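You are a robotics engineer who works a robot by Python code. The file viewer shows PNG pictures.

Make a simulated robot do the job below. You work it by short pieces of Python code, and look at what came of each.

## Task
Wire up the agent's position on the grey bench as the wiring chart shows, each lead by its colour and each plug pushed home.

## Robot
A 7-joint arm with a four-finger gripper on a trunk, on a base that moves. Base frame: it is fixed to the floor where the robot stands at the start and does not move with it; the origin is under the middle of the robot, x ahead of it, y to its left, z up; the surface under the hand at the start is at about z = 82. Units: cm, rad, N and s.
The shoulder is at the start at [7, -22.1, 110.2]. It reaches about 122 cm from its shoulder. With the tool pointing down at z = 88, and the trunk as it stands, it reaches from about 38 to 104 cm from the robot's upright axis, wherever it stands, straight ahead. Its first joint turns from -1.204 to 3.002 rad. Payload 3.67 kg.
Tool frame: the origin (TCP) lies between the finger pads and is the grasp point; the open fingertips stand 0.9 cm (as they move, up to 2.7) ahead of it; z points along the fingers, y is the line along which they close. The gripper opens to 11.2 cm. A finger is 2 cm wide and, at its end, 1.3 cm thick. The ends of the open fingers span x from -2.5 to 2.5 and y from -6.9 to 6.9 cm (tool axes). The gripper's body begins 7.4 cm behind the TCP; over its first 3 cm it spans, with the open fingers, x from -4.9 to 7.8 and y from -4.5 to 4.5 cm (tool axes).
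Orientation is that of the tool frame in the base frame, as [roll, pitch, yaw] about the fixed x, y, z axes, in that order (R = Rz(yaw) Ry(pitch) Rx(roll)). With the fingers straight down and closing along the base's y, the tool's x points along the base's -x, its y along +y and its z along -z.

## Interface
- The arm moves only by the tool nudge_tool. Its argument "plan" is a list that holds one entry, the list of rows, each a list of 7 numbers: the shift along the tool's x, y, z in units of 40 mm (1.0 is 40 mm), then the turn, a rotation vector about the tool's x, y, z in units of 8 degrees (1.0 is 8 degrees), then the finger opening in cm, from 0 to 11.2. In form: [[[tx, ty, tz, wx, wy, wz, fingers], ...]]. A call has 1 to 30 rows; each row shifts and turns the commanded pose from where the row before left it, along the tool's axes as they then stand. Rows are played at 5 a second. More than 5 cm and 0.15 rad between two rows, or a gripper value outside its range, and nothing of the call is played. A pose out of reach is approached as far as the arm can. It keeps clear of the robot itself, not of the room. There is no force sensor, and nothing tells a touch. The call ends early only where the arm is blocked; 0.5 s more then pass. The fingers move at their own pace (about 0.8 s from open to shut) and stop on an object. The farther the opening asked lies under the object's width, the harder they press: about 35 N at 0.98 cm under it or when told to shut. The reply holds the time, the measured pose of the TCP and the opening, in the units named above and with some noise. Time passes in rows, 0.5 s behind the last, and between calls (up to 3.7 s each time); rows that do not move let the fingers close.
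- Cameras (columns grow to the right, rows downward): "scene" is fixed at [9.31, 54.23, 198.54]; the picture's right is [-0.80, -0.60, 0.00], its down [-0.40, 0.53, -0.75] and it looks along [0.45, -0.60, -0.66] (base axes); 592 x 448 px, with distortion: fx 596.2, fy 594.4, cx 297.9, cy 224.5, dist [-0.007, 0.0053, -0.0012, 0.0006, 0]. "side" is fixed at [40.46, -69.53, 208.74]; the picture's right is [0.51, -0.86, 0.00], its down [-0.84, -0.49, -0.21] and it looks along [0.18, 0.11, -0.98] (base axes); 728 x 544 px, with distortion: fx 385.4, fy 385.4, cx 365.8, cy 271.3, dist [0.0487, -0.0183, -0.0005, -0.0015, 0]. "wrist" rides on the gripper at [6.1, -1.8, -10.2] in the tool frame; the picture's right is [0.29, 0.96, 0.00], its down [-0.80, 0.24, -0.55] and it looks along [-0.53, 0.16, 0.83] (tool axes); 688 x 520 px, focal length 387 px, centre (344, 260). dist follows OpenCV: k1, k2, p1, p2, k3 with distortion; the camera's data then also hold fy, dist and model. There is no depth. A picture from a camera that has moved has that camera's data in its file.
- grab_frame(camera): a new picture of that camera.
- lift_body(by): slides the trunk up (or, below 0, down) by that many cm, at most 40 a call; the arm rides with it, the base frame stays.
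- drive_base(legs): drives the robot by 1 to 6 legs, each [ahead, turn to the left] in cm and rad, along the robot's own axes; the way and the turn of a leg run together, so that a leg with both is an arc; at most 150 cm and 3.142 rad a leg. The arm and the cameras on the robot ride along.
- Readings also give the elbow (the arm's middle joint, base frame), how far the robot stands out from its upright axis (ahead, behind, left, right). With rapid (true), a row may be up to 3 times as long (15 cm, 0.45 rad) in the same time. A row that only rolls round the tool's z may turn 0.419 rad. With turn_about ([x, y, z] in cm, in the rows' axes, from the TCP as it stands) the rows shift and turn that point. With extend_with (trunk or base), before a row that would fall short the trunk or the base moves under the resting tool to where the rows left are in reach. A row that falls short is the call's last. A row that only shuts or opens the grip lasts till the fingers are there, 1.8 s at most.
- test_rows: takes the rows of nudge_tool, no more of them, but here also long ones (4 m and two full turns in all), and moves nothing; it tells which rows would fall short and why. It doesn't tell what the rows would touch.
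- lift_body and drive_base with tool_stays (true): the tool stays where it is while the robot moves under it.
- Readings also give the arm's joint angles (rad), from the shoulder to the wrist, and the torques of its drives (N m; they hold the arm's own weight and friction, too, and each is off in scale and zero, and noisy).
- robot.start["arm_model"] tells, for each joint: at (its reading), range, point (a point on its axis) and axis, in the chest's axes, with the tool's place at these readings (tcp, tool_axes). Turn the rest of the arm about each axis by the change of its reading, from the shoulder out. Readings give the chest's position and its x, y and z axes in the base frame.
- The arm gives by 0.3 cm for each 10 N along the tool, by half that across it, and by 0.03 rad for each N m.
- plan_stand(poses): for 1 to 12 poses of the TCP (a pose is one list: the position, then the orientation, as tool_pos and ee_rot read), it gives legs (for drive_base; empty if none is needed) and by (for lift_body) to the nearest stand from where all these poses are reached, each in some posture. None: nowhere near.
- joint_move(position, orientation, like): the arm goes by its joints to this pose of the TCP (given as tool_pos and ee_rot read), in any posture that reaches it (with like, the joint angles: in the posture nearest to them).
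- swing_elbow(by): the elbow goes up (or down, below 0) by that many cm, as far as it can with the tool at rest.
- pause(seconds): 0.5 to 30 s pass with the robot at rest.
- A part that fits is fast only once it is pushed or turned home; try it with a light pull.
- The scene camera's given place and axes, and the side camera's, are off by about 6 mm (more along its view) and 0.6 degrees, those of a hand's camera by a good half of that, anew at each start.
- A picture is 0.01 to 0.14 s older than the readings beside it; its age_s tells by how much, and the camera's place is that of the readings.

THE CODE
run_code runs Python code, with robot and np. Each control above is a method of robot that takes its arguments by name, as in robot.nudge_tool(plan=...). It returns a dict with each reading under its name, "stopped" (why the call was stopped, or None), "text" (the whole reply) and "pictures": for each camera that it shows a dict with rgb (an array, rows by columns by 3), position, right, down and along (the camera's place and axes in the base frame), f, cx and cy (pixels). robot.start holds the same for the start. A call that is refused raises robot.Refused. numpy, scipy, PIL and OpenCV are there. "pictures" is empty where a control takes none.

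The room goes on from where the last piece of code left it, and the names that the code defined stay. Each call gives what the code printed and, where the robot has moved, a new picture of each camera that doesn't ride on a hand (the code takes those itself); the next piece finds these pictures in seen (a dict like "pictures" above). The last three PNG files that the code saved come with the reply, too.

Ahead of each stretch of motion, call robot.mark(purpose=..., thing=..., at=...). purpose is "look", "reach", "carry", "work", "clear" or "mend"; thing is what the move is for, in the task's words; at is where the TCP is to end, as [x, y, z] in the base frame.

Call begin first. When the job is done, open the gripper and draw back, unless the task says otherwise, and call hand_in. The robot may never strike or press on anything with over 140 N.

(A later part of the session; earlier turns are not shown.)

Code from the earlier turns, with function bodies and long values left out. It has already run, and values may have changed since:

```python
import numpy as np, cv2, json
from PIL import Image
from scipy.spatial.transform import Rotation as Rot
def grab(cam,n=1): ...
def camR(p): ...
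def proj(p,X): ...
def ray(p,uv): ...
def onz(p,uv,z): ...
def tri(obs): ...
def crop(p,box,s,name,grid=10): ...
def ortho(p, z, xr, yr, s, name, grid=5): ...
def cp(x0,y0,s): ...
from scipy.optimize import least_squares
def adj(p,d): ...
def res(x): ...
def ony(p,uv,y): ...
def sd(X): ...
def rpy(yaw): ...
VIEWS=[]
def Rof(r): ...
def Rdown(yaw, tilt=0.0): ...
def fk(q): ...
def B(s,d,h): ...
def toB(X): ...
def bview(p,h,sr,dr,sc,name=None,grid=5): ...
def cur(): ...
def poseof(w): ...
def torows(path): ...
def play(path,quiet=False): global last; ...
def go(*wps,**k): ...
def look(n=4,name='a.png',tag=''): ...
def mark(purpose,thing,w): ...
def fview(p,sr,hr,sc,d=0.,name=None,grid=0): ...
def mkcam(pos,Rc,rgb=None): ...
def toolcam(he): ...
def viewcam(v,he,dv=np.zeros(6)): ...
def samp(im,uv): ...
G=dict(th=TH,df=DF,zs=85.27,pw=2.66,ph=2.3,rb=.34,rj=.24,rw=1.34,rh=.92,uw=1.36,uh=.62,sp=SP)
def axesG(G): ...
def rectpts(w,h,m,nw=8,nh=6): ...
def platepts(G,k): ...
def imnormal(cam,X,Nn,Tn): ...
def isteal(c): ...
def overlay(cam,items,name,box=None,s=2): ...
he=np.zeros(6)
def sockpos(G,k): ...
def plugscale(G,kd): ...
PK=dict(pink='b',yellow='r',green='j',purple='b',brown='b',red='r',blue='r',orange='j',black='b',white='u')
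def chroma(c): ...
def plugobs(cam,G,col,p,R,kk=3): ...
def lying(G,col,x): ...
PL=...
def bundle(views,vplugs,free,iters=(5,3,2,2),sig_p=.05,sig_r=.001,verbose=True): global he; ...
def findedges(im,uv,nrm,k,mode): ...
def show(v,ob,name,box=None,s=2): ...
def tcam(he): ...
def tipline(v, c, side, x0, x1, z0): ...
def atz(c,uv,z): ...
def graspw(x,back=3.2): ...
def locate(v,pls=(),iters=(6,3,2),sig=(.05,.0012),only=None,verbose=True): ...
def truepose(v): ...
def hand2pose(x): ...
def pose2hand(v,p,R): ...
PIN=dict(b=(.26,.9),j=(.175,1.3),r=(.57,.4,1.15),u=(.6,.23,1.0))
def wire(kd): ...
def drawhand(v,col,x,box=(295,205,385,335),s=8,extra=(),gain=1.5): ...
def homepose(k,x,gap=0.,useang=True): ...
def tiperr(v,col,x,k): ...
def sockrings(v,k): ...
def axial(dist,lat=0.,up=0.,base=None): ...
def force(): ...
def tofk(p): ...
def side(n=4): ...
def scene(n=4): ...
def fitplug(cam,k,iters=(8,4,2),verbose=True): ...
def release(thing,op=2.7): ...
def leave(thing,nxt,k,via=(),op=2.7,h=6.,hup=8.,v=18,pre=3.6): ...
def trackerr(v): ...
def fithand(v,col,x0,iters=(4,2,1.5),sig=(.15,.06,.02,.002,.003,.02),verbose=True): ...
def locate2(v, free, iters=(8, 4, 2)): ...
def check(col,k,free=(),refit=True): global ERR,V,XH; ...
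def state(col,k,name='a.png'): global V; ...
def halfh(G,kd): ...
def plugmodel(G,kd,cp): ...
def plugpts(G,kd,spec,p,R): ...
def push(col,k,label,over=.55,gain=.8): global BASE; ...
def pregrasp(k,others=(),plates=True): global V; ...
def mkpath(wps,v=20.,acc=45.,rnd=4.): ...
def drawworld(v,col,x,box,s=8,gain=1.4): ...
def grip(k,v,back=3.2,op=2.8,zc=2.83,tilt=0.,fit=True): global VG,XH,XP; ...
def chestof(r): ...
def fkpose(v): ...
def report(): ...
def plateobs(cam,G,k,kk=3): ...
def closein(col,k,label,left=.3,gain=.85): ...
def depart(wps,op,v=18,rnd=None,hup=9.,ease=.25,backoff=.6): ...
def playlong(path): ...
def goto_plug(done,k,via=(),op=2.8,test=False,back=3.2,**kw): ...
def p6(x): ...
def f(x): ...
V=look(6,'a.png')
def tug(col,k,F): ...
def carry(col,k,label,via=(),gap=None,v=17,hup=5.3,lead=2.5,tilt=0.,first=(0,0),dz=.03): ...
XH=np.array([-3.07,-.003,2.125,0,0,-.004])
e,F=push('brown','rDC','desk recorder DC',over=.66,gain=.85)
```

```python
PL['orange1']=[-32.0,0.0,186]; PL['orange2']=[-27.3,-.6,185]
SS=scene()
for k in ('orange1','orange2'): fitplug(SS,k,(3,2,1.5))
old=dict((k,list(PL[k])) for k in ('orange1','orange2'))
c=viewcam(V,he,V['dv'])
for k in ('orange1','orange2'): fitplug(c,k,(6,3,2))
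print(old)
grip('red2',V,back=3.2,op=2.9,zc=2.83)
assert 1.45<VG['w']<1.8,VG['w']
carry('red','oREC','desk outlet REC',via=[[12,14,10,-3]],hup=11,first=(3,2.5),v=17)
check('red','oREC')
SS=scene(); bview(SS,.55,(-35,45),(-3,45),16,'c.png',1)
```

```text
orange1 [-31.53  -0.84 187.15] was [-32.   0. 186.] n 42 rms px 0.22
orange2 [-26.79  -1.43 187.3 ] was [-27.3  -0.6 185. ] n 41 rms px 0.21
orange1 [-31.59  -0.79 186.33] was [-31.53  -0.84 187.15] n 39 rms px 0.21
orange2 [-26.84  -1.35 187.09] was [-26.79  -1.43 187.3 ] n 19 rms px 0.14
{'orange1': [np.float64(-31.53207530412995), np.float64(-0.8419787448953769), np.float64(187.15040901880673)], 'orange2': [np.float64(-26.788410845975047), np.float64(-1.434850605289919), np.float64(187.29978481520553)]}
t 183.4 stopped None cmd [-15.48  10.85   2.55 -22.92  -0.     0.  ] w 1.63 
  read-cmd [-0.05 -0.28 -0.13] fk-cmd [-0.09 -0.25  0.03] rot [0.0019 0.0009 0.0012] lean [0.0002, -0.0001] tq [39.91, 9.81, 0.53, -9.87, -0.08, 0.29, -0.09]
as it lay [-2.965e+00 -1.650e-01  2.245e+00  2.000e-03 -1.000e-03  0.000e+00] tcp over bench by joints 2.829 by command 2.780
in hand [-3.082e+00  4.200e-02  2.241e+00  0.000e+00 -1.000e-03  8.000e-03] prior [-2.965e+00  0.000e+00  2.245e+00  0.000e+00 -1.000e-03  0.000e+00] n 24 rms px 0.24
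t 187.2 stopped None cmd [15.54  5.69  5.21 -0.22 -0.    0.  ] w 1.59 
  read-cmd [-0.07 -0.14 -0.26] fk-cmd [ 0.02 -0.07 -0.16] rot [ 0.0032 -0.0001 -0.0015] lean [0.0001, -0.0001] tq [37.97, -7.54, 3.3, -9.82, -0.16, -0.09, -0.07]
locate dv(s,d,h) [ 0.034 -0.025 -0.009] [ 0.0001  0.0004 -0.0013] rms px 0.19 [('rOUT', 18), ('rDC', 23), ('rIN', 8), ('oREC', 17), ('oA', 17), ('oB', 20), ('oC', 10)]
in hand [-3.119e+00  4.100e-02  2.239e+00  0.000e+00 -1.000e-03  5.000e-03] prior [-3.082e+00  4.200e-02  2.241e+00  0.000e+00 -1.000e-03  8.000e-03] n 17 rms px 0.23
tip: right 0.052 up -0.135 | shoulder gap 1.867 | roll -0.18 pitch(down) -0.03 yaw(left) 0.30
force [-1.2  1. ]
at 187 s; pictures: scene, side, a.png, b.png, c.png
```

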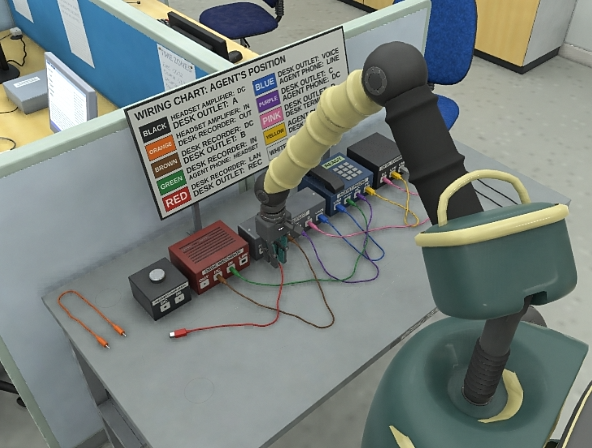

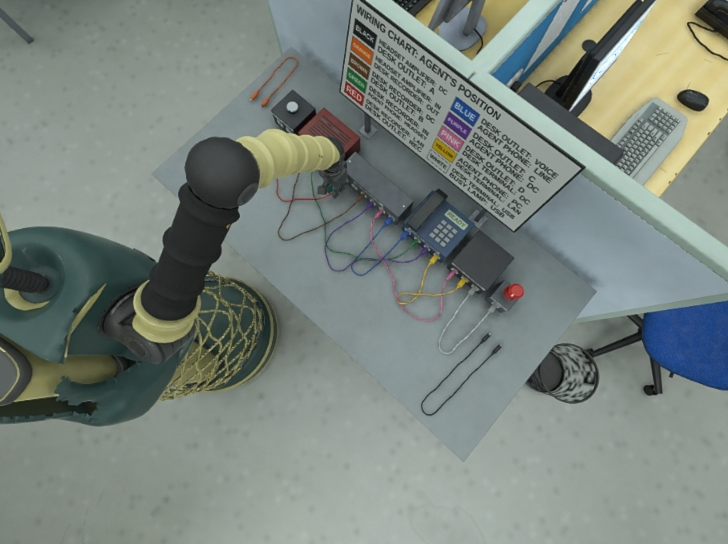

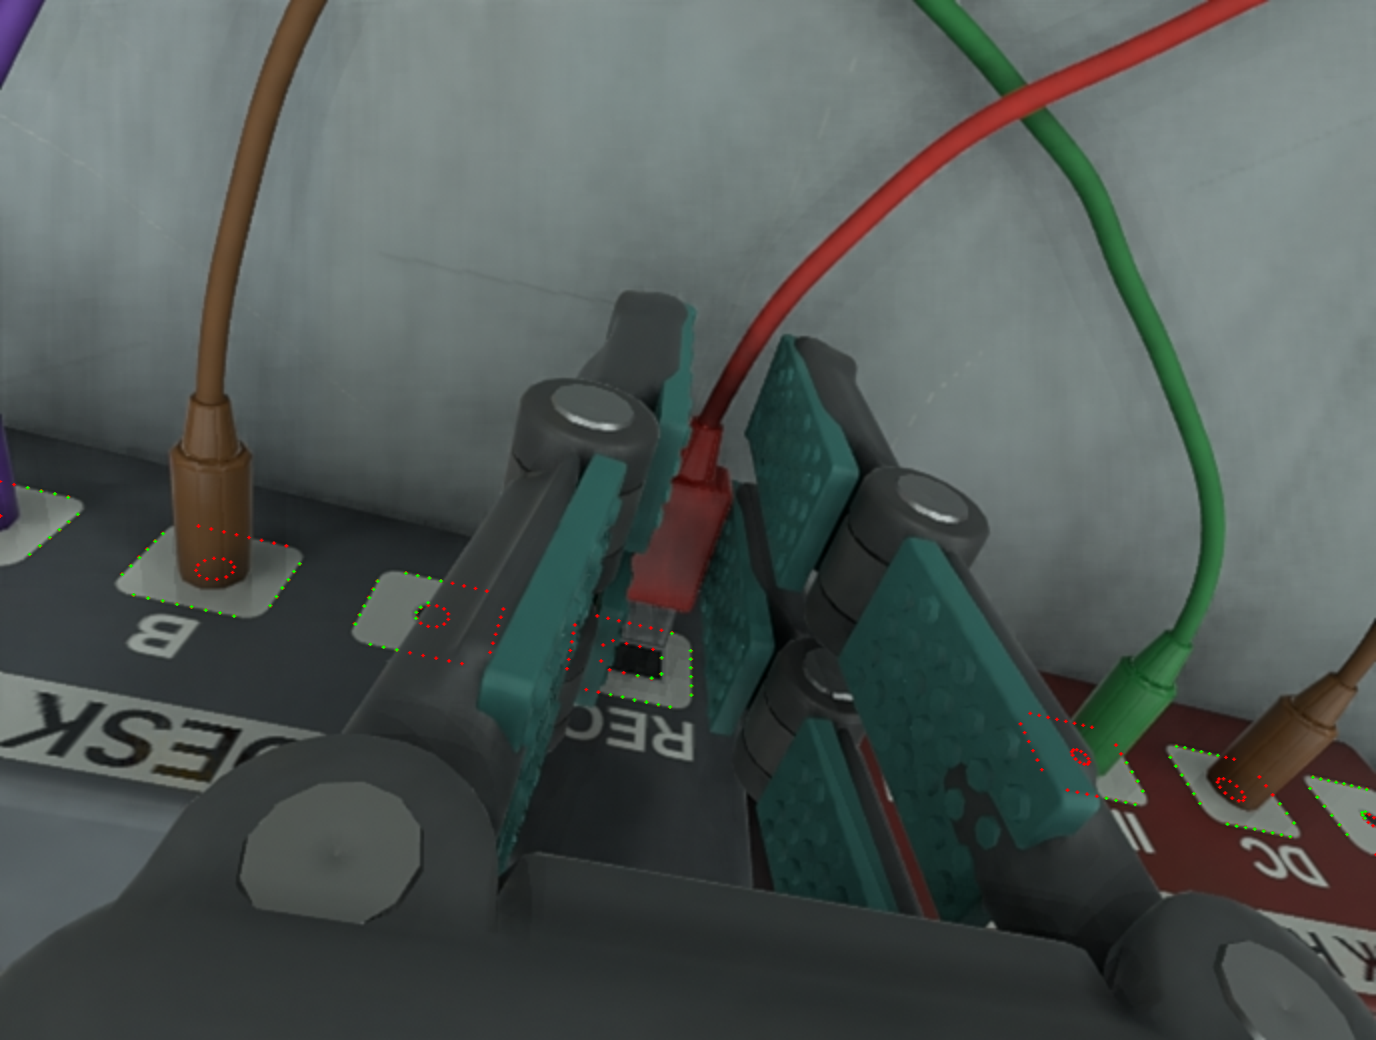

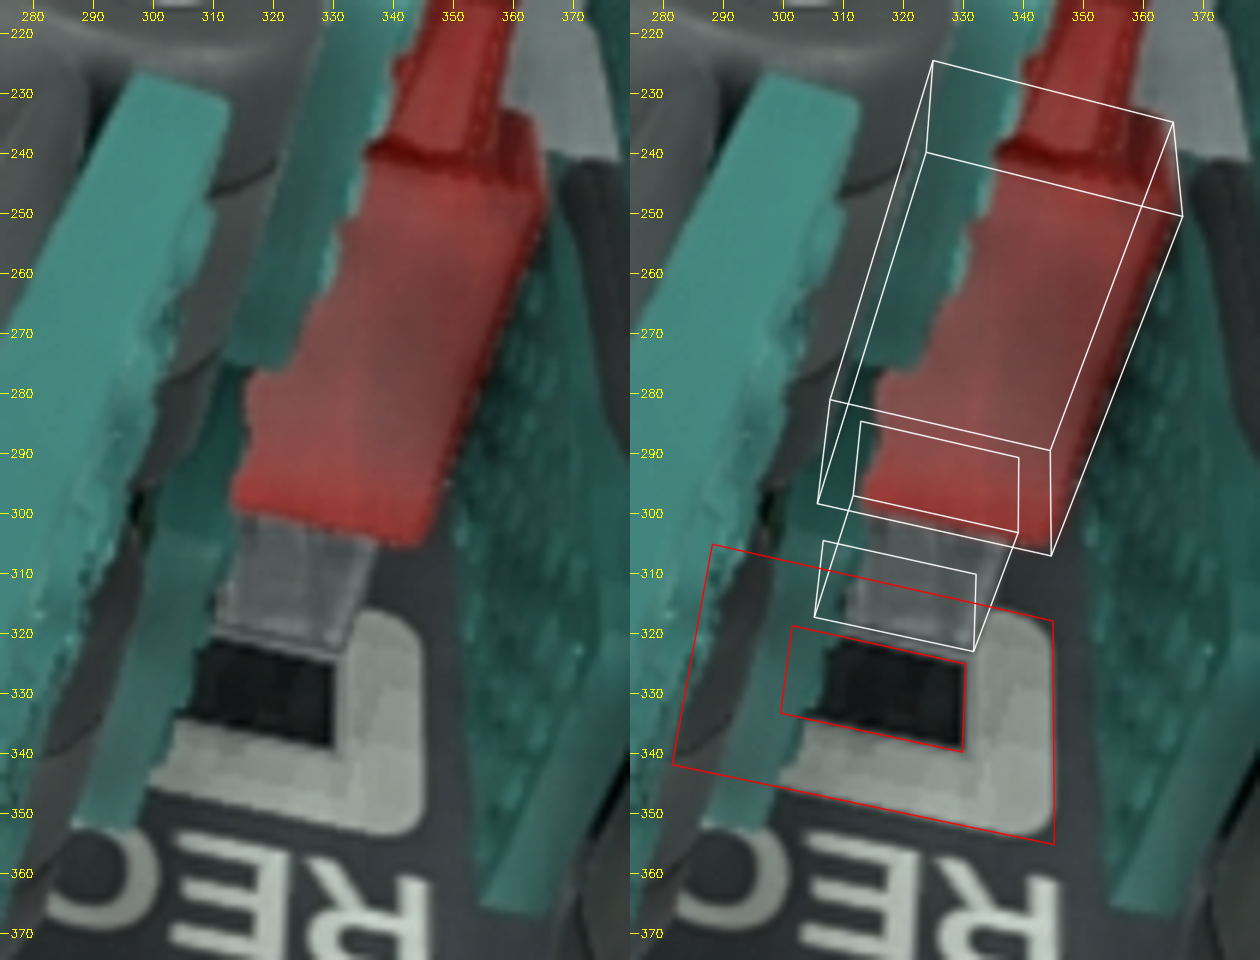

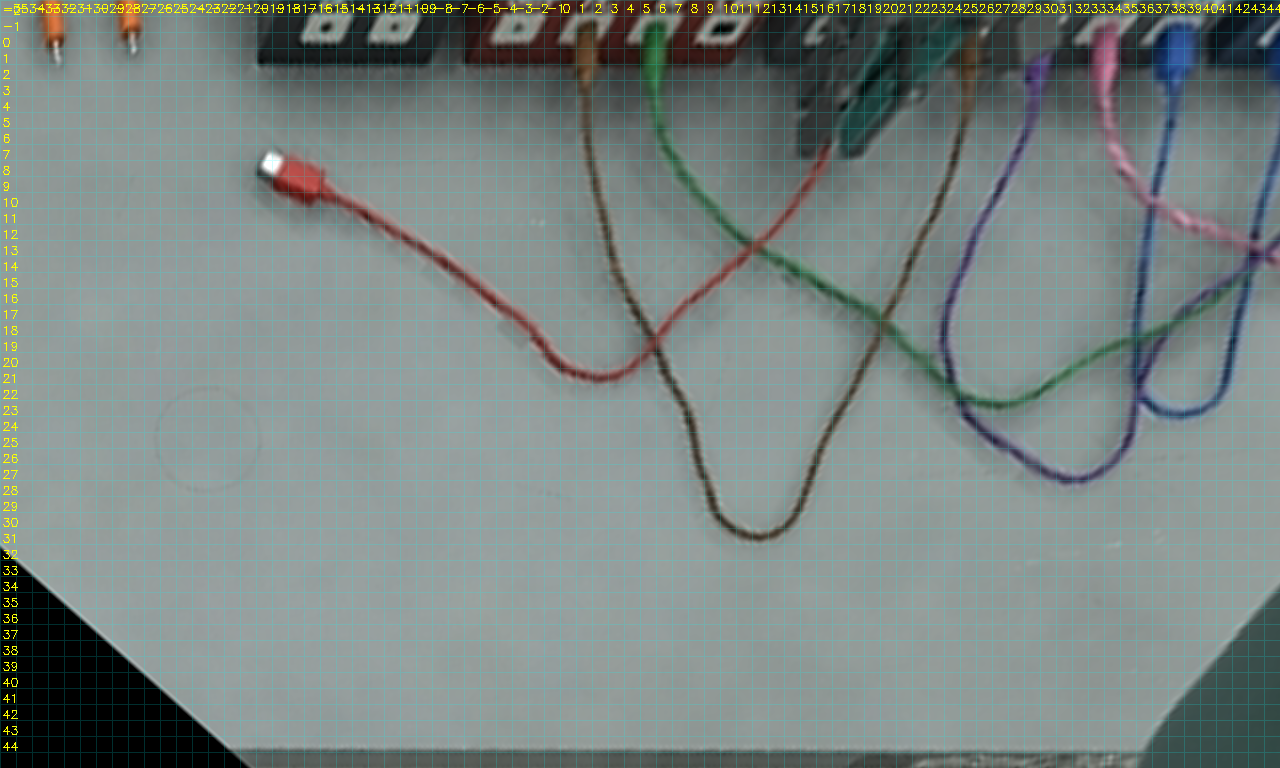

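```python
ims=[np.array(Image.fromarray(np.clip(v['rgb'][205:345,295:380]*1.3,0,255).astype(np.uint8)).resize((510,840),Image.BICUBIC)) for v in (VIEWS[54],VG,V)]
Image.fromarray(np.hstack(ims)).save('a.png')
```

```text
at 187 s; pictures: a.png
```

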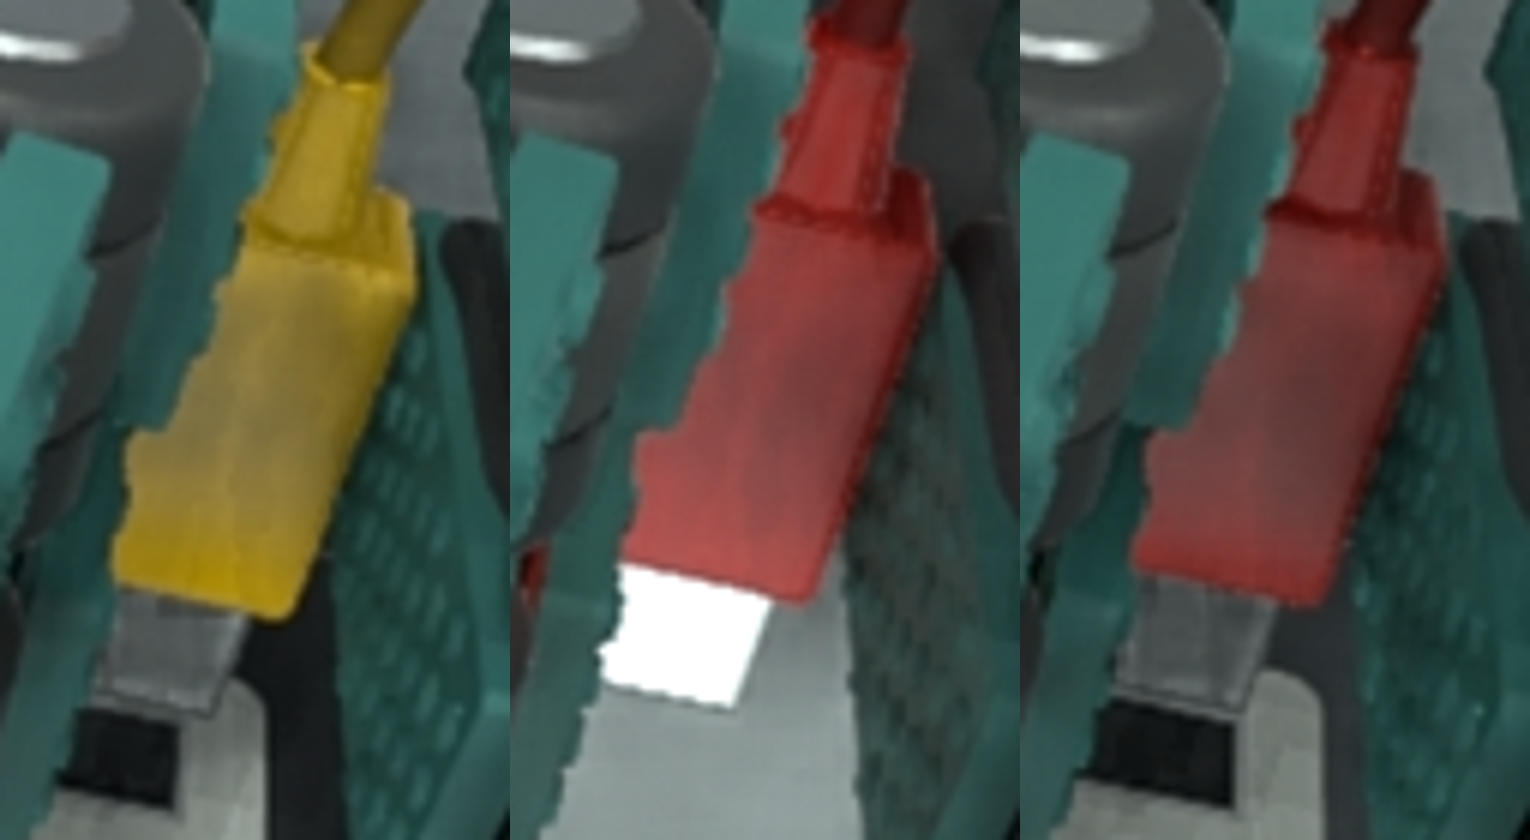

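```python
ims=[]
for v in (VIEWS[53],VG):
    c=dict(rgb=v['rgb']); ims.append(crop(c,300,200,375,335,8,None,10) if False else None)
```

```text
(p, box, s, name, grid=10)
at 187 s; pictures: none, as the robot has not moved
```

```python
from scipy.ndimage import map_coordinates, gaussian_filter1d
ct=tcam(he)
W,H,Lb=G['r_w'],G['r_h'],G['r_L']; pw,ph,pl_=PIN['r']
def edgepts():
    # (point in plug frame, direction of edge, name); plug frame x to the nose, y left, z up
    E=[]
    for y in np.linspace(.05,.45,5): E.append(((pl_,y,ph),(0,1,0),'pintip'))
    for x in np.linspace(.55,1.0,4): E.append(((x,pw,ph),(1,0,0),'pinside'))
    for y in np.linspace(0,.6,6): E.append(((-.03,y,H/2-.03),(0,1,0),'front'))
    for x in np.linspace(-.3,-2.4,8): E.append(((x,W/2-.03,H/2-.03),(1,0,0),'side'))
    for y in np.linspace(.52,.66,2): E.append(((-Lb+.03,y,-H/2+.03),(0,1,0),'rearbot'))
    for y in np.linspace(.0,.6,5): E.append(((-Lb+.03,y,H/2-.03),(0,1,0),'reartop'))
    return E
E=edgepts()
def prof(v,x,name,rng=7):
    p,R=hand2pose(x); out=[]
    for P,D,n in E:
        if n!=name: continue
        X=p+R@np.array(P); u=proj(ct,X[None])[0]; u2=proj(ct,(X+.05*R@np.array(D))[None])[0]; t=(u2-u)/np.linalg.norm(u2-u); nr=np.array([-t[1],t[0]])
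        ss=np.arange(-rng,rng+.01,.25); Q=u+ss[:,None]*nr
        out.append(np.stack([map_coordinates(v['rgb'][...,k].astype(float),[Q[:,1],Q[:,0]],order=3) for k in range(3)],1))
    return ss,np.mean(out,0),nr
import matplotlib
matplotlib.use('Agg'); import matplotlib.pyplot as plt
xy=np.array([-3.212,-.02,2.238,0,.003,-.005]); xr=np.array([-3.10,0.02,2.24,0,0,0])
fig,ax=plt.subplots(4,6,figsize=(18,11))
for j,n in enumerate(['pintip','pinside','front','side','rearbot','reartop']):
    for i,(v,x) in enumerate([(VIEWS[53],xy),(VG,xr),(VIEWS[54],xy),(V,xr)]):
        ss,pr,nr=prof(v,x,n)
        for k,cn in enumerate('rgb'): ax[i,j].plot(ss,pr[:,k],cn)
        ax[i,j].set_title(n+' '+str(np.round(nr,1))); ax[i,j].grid()
fig.tight_layout(); fig.savefig('a.png',dpi=90)
```

```text
Traceback (most recent call last):
  File "code106", line 23, in <module>
    import matplotlib
ModuleNotFoundError: No module named 'matplotlib'
at 187 s; pictures: none, as the robot has not moved
```

```python
xy=np.array([-3.212,-.02,2.238,0,.003,-.005]); xr=np.array([-3.10,0.02,2.24,0,0,0])
im=np.full((4*250,6*290,3),255,np.uint8)
for j,n in enumerate(['pintip','pinside','front','side','rearbot','reartop']):
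    for i,(v,x) in enumerate([(VIEWS[53],xy),(VG,xr),(VIEWS[54],xy),(V,xr)]):
        ss,pr,nr=prof(v,x,n); ox,oy=j*290+145,i*250+240
        for s in range(-7,8): cv2.line(im,(ox+s*20,oy),(ox+s*20,oy-220),(0,0,0) if s==0 else (215,215,215),1)
        for k,cn in enumerate([(255,0,0),(0,160,0),(0,0,255)]):
            cv2.polylines(im,[np.stack([ox+ss*20,oy-pr[:,k]*.85],1).astype(np.int32)],False,cn,2,cv2.LINE_AA)
        cv2.putText(im,n+' '+str(np.round(nr,1)),(ox-130,oy-222),0,.5,(0,0,0),1)
Image.fromarray(im).save('a.png')
```

```text
at 187 s; pictures: a.png
```

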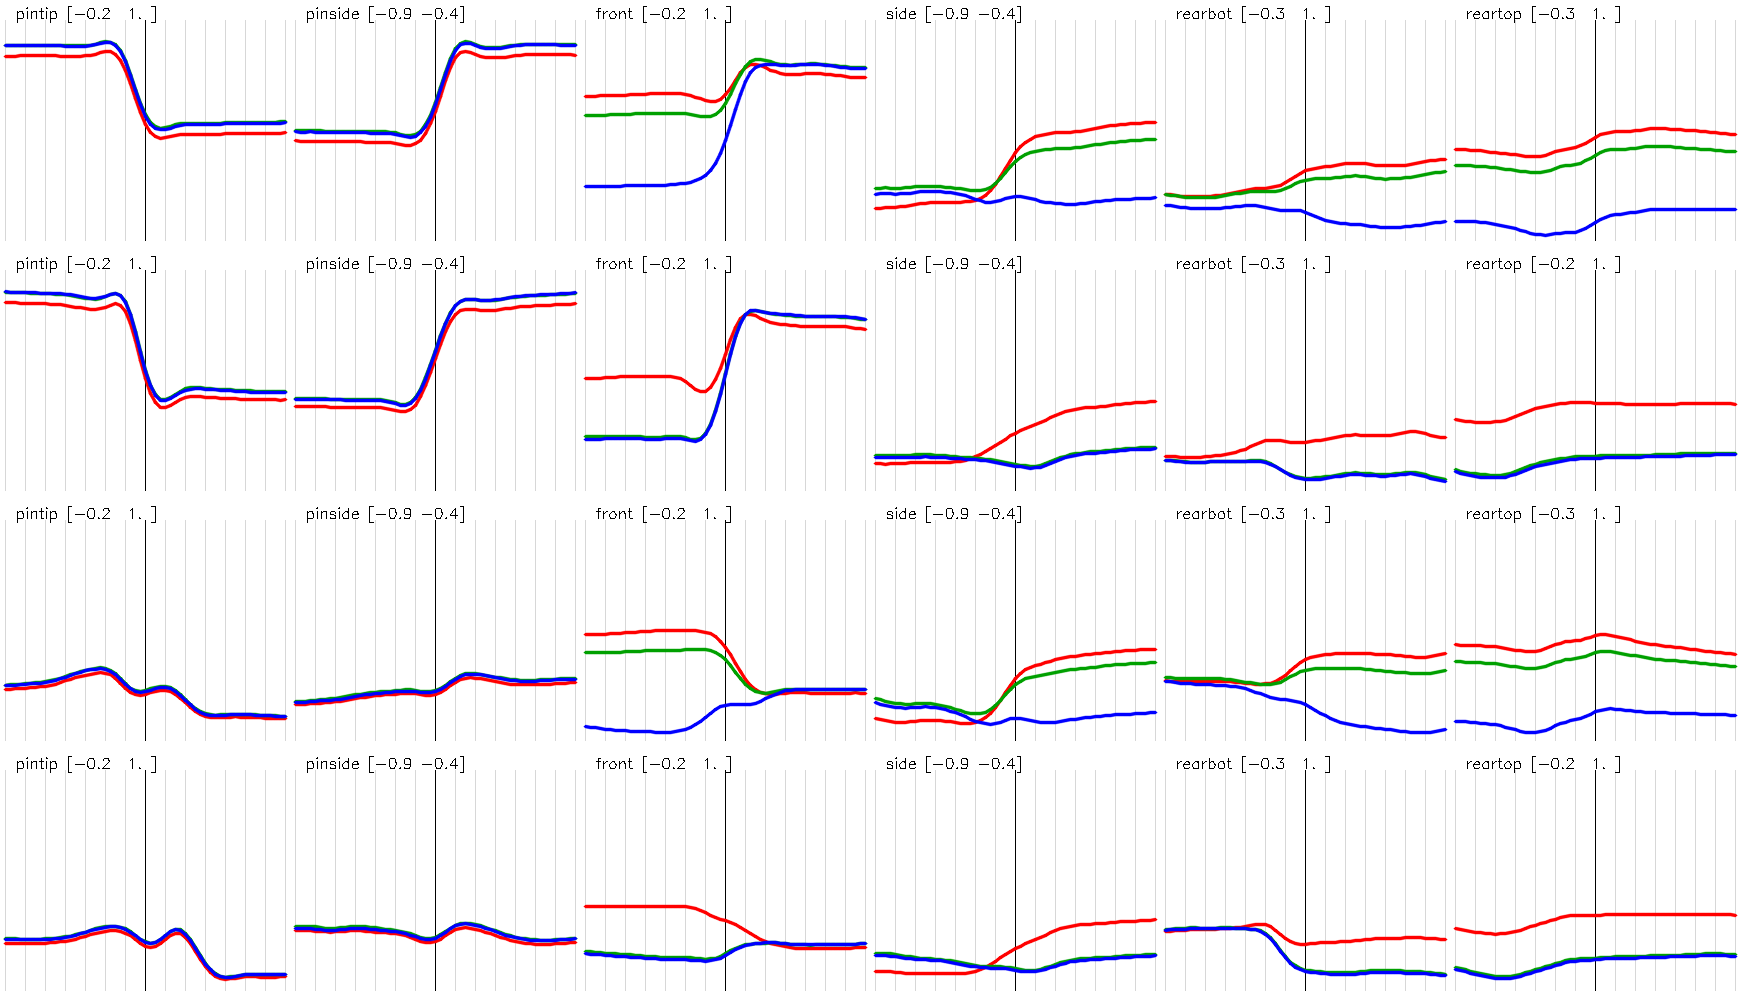

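```python
def edgeoff(x,x0):
    p,R=hand2pose(x); p0,R0=hand2pose(x0); o={}
    for P,D,n in E:
        X0=p0+R0@np.array(P); u=proj(ct,X0[None])[0]; u2=proj(ct,(X0+.05*R0@np.array(D))[None])[0]; t=(u2-u)/np.linalg.norm(u2-u); nr=np.array([-t[1],t[0]])
        o.setdefault(n,[]).append((proj(ct,(p+R@np.array(P))[None])[0]-u)@nr)
    return np.array([np.mean(o[n]) for n in ['pintip','pinside','front','side','rearbot','reartop']])
obs=np.array([.3,-.2,-.2,-.1,-1.1,-2.0]); sg=np.array([.15,.15,.15,.3,.35,.35])
for sz,sp in ((.3,.2),(.03,.2),(.3,.005)):
    f=lambda x:np.r_[(edgeoff(x,xr)-obs)/sg,(x-[-3.1,-.015,2.24,0,0,0])/[.3,.02,sz,.002,sp,.015]]
    s=least_squares(f,xr); print(np.round(s.x,3),'pitch deg',np.degrees(s.x[4]).round(1),np.round(s.fun,1),np.sqrt(np.diag(np.linalg.inv(s.jac.T@s.jac))).round(3))
    tiperr(V,'red',s.x,'oREC')
# the same test on the plug as it lay
Vp=VIEWS[-3]; ims=[np.array(Image.fromarray(np.clip(v['rgb'][165:285,300:375]*1.3,0,255).astype(np.uint8)).resize((525,840),Image.BICUBIC)) for v in (VIEWS[45],Vp,VIEWS[14])]
Image.fromarray(np.hstack(ims)).save('a.png')
```

```text
[-2.994e+00 -4.000e-03  2.113e+00 -0.000e+00 -1.900e-02 -1.000e-03] pitch deg -1.1 [ 0.4  0.1 -0.5  0.1 -0.5  0.7  0.4  0.5 -0.4 -0.  -0.1 -0.1] [0.043 0.012 0.051 0.002 0.009 0.006]
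tip: right 0.104 up 0.011 | shoulder gap 1.991 | roll -0.18 pitch(down) -1.09 yaw(left) -0.07
[-3.072e+00  1.600e-02  2.207e+00 -0.000e+00 -3.200e-02 -3.000e-03] pitch deg -1.8 [ 0.5  0.2 -1.1  0.5  0.7  0.6  0.1  1.6 -1.1 -0.  -0.2 -0.2] [0.022 0.008 0.026 0.002 0.007 0.006]
tip: right 0.086 up -0.070 | shoulder gap 1.914 | roll -0.19 pitch(down) -1.79 yaw(left) -0.18
[-2.94e+00 -1.80e-02  2.05e+00  0.00e+00 -5.00e-03  2.00e-03] pitch deg -0.3 [-0.3  0.1  0.2 -0.2 -1.2  1.5  0.5 -0.1 -0.6  0.  -0.9  0.1] [0.032 0.01  0.039 0.002 0.004 0.006]
tip: right 0.114 up 0.059 | shoulder gap 2.046 | roll -0.18 pitch(down) -0.25 yaw(left) 0.10
at 187 s; pictures: a.png
```

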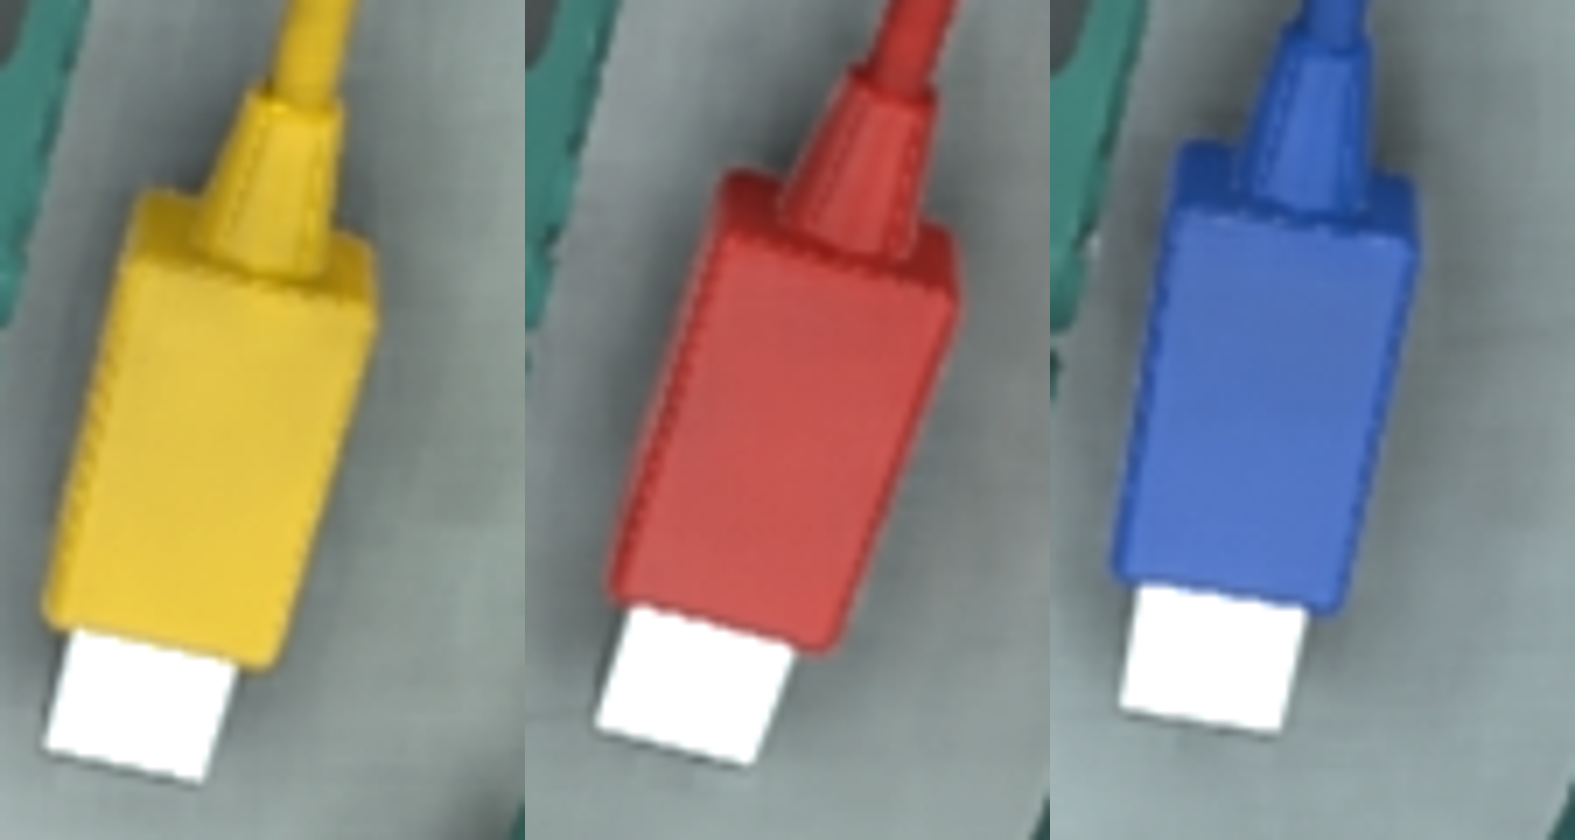

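```python
XH=np.array([-3.04,.005,2.17,0,-.02,-.001]); ERR=tiperr(V,'red',XH,'oREC')
e,F=push('red','oREC','desk outlet REC',over=.62,gain=.7)
if abs(e[1])<.12 and F[0]>9: tug('red','oREC',F)
SS=scene(); PL['red1']=[-17.2,8.0,63]; fitplug(SS,'red1',(3,2,1.5)); PL['red1'][1]-=.1
```

```text
tip: right 0.095 up -0.045 | shoulder gap 1.945 | roll -0.18 pitch(down) -1.13 yaw(left) -0.04
t 188.7 stopped None cmd [15.48  3.13  5.24 -0.22 -0.    0.  ] w 1.59 
  read-cmd [ 0.03  0.35 -0.24] fk-cmd [-0.    0.31 -0.23] rot [ 0.0024  0.0128 -0.0001] lean [-0.0011, -0.0001] tq [40.09, -8.68, 3.96, -19.95, -0.38, 3.9, -0.13]
tip: right 0.022 up -0.017 | shoulder gap 0.009 | roll -0.13 pitch(down) -0.39 yaw(left) 0.01
force [14.8 -2.2]
t 189.4 stopped None cmd [15.48  3.96  5.24 -0.22 -0.    0.  ] w 1.59 
  read-cmd [ 0.01 -0.43 -0.29] fk-cmd [ 0.04 -0.23 -0.1 ] rot [ 0.0042 -0.0009  0.0051] lean [0.0008, -0.0008] tq [40.02, -9.22, 5.89, -6.8, 0.46, -1.04, -0.2]
tip: right 0.014 up 0.003 | shoulder gap 0.023 | roll -0.23 pitch(down) -1.15 yaw(left) -0.22
force [-6.4 -3.1]
red1 [-17.03   7.62  67.47] was [-17.2   8.   63. ] n 39 rms px 0.13
at 189 s; pictures: scene, side, a.png, b.png
```

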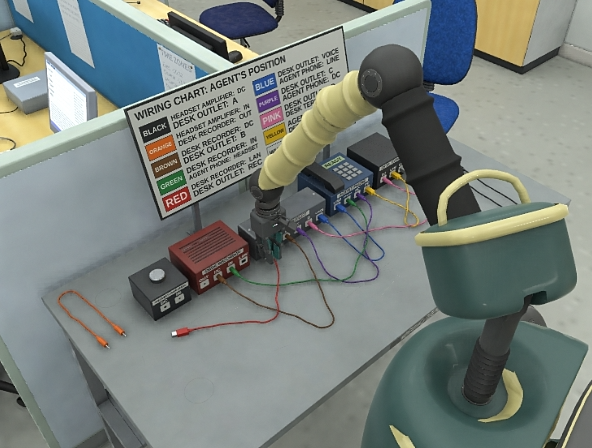

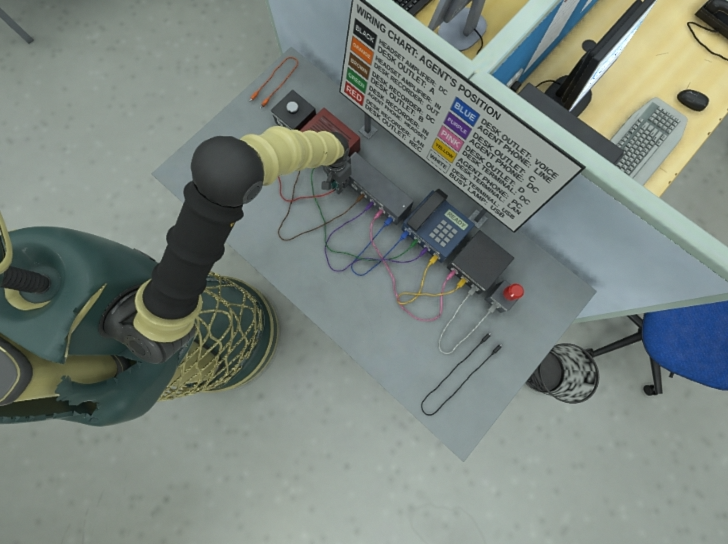

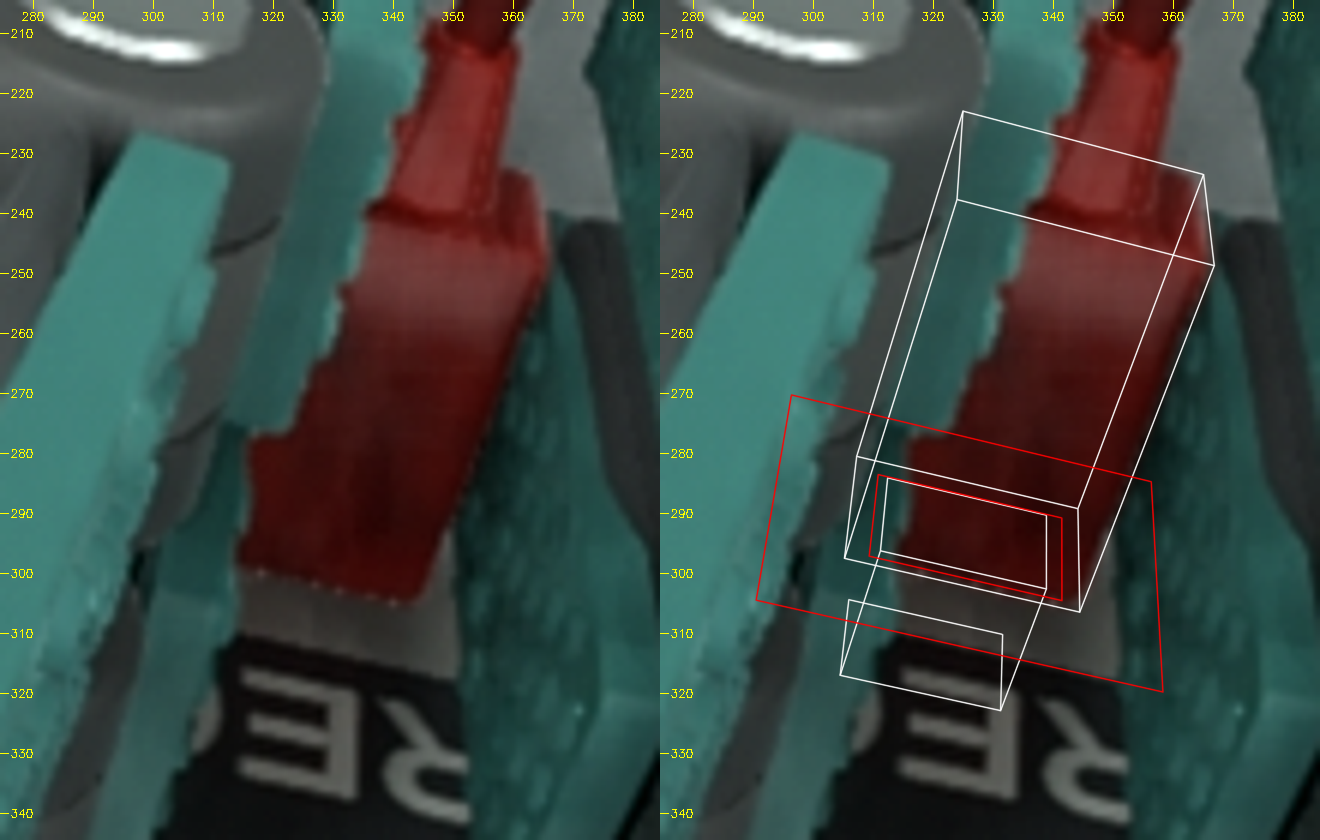

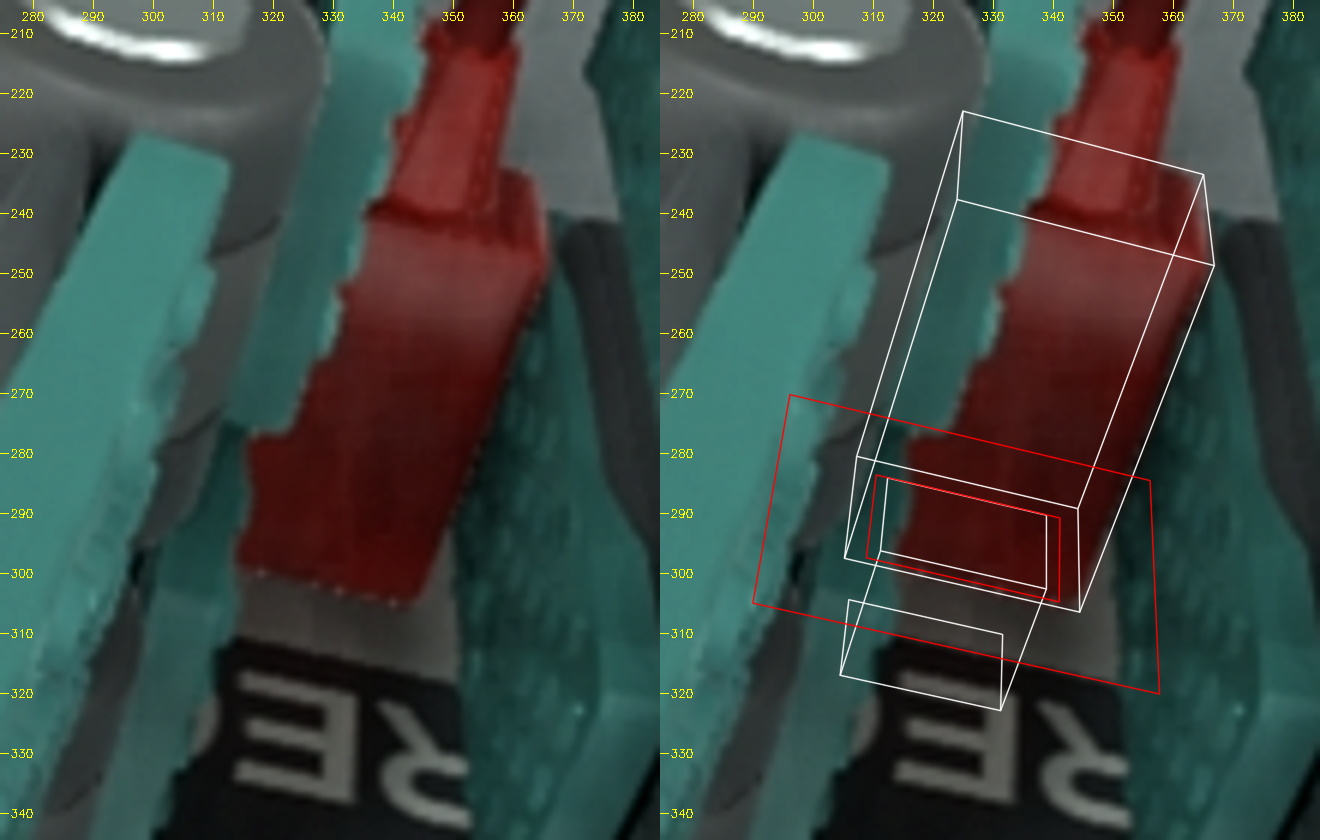

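```python
goto_plug('red lead plug','red1',via=[[-7,10,10,55,0,3.6]],op=2.9,v=20,ease=.3,test=True)
pregrasp('red1',others=())
```

```text
every row is in reach
t 192.8 stopped None cmd [-14.08   8.74   6.    67.47  -0.     3.6 ] w 3.55 
  read-cmd [-0.01 -0.34 -0.18] fk-cmd [-0.   -0.3  -0.14] rot [0.0013 0.0036 0.0026] lean [0.0001, -0.0003] tq [40.73, 2.98, 7.59, -9.86, -0.09, 0.08, 0.0]
locate dv(s,d,h) [ 0.158 -0.045  0.103] [-0.0008 -0.0002  0.0007] rms px 0.3 [('aDC', 40), ('aIN', 40)]
red1 [-17.12   7.54  67.86] was [-17.03   7.52  67.47] n 47 rms px 0.44
at 193 s; pictures: scene, side, a.png
```

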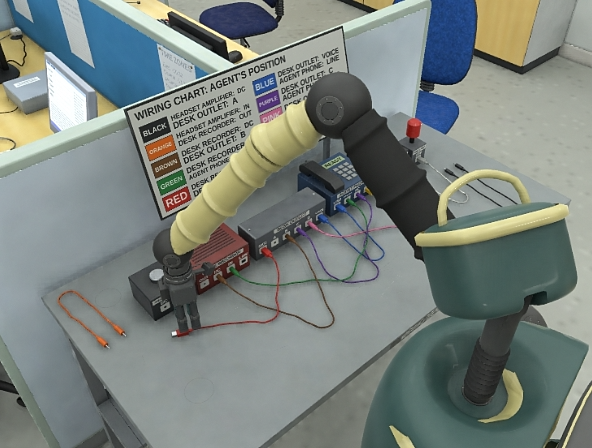

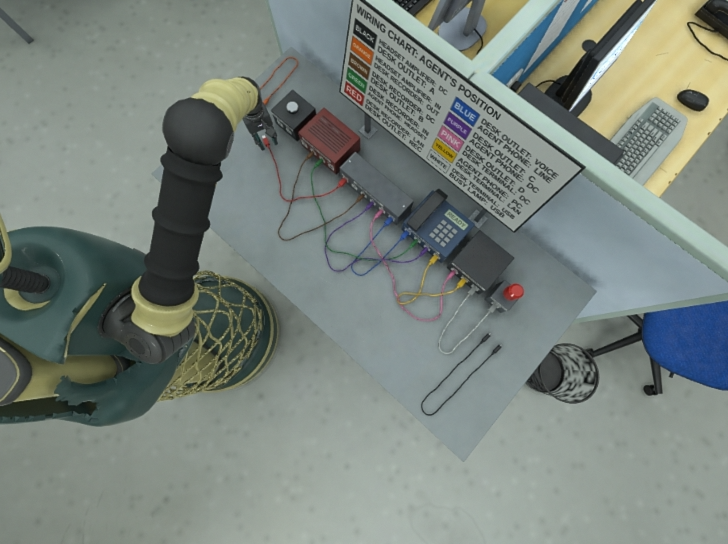

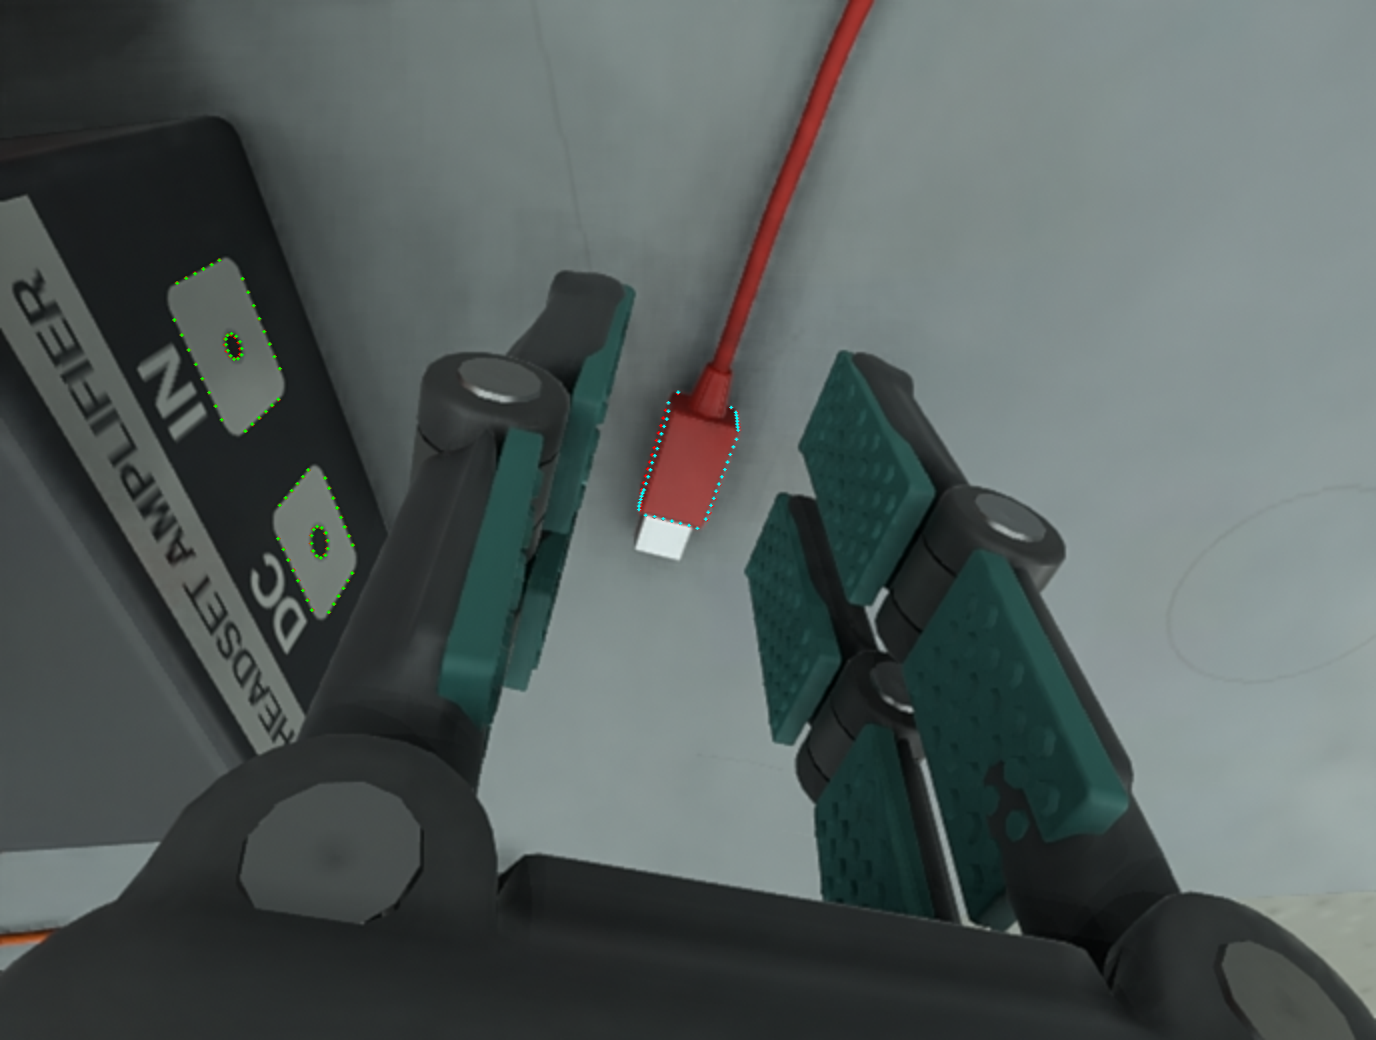

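```python
ims=[np.array(Image.fromarray(np.clip(v['rgb'][170:290,300:380]*1.3,0,255).astype(np.uint8)).resize((560,840),Image.BICUBIC)) for v in (Vp,V)]
Image.fromarray(np.hstack(ims)).save('a.png')
c=viewcam(V,he,V['dv'])
def fitfree(c,k):
    col=k[:-1]; p0,R0=lying(G,col,PL[k]); x=np.zeros(6)
    def pose(x): return p0+R0@x[:3],R0@Rot.from_euler('xyz',x[3:]).as_matrix()
    for kk in (4,2,1.5):
        spec,ok,uv,nr=plugobs(c,G,col,*pose(x),kk)
        def f(x):
            r=(((proj(c,plugpts(G,PK[col],spec,*pose(x)))-uv)*nr).sum(1))[ok]/.25
            return np.r_[np.sign(r)*np.sqrt(2*(np.sqrt(1+r*r)-1)),x/[.5,.5,.1,.3,.03,.1]]
        s=least_squares(f,x); x=s.x
    print(np.round(x[:3],3),np.round(np.degrees(x[3:]),1),np.std(s.fun[:-6])*.25)
fitfree(c,'red1'); fitfree(viewcam(Vp,he,Vp['dv']),'red2')
```

```text
[ 0.029  0.015 -0.054] [ 5.  -0.3 -0.3] 0.28169601061863037
[ 0.037  0.007 -0.064] [ 2.  -0.1 -0.2] 0.1890128454186227
at 193 s; pictures: a.png
```

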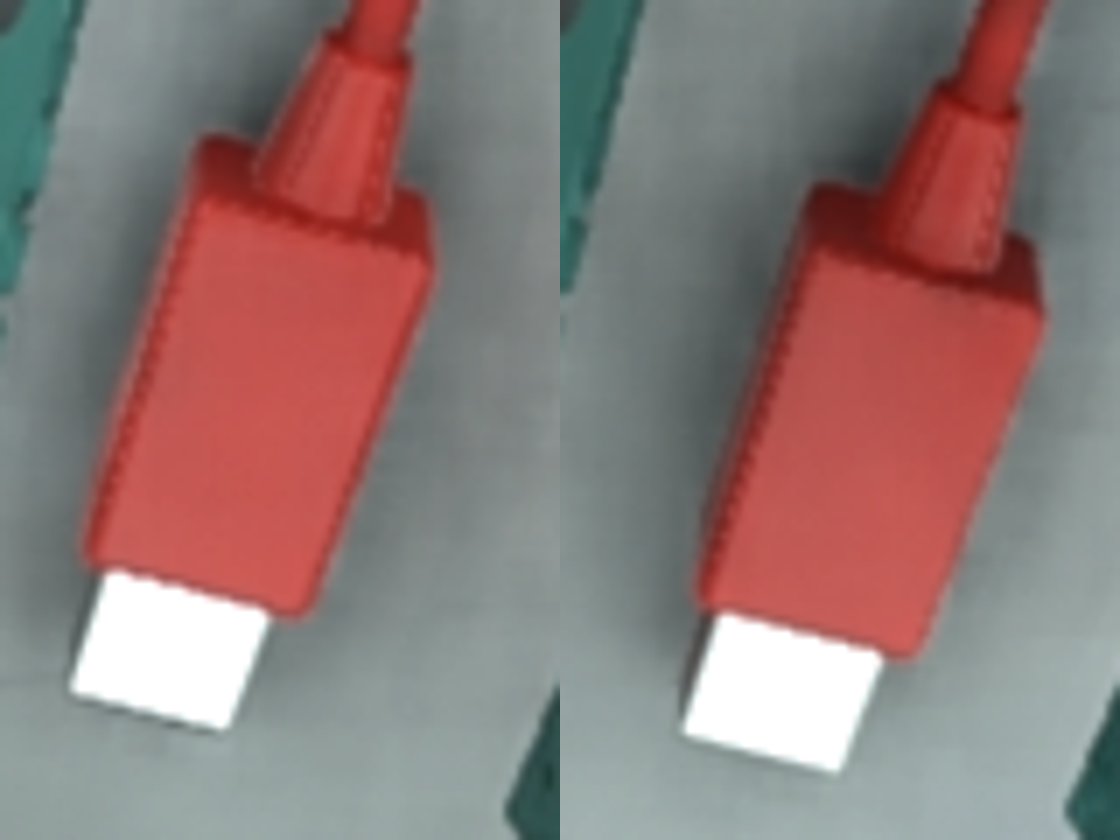

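```python
grip('red1',V,back=3.3,op=2.9,zc=2.85)
assert 1.45<VG['w']<1.8,VG['w']
carry('red','rLAN','desk recorder LAN',via=[[6,13,11,4]],hup=11,first=(3,2),v=17,dz=.08)
check('red','rLAN',refit=False)
SS=scene(); bview(SS,.55,(-35,45),(-3,45),16,'c.png',1)
```

```text
t 194.5 stopped None cmd [-14.17   8.96   2.57  67.86  -0.     0.  ] w 1.61 
  read-cmd [-0.12 -0.19 -0.13] fk-cmd [-0.05 -0.14 -0.13] rot [ 0.0017 -0.0005 -0.0009] lean [0.0, -0.0001] tq [41.22, 3.17, 7.3, -9.13, -0.17, 0.11, -0.01]
as it lay [-3.297e+00  1.600e-02  2.221e+00  2.000e-03 -0.000e+00 -2.000e-03] tcp over bench by joints 2.735 by command 2.800
in hand [-3.293e+00  1.600e-02  2.219e+00  0.000e+00 -0.000e+00 -3.000e-03] prior [-3.297  0.     2.221  0.    -0.     0.   ] n 24 rms px 0.2
t 198.2 stopped None cmd [ 8.82  5.88  5.24 -0.22 -0.    0.  ] w 1.61 
  read-cmd [-0.11 -0.29 -0.08] fk-cmd [-0.04 -0.11 -0.02] rot [0.0038 0.0009 0.0013] lean [0.0002, -0.0002] tq [39.86, -5.41, 3.94, -9.07, -0.04, 0.15, 0.06]
locate dv(s,d,h) [ 0.034 -0.078 -0.049] [-0.0008  0.0002 -0.0005] rms px 0.23 [('aIN', 10), ('rOUT', 37), ('rLAN', 15), ('oREC', 17), ('oA', 34)]
tip: right 0.019 up 0.006 | shoulder gap 1.811 | roll -0.26 pitch(down) 0.05 yaw(left) -0.30
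force [-0.6 -0.3]
at 198 s; pictures: scene, side, a.png, b.png, c.png
```

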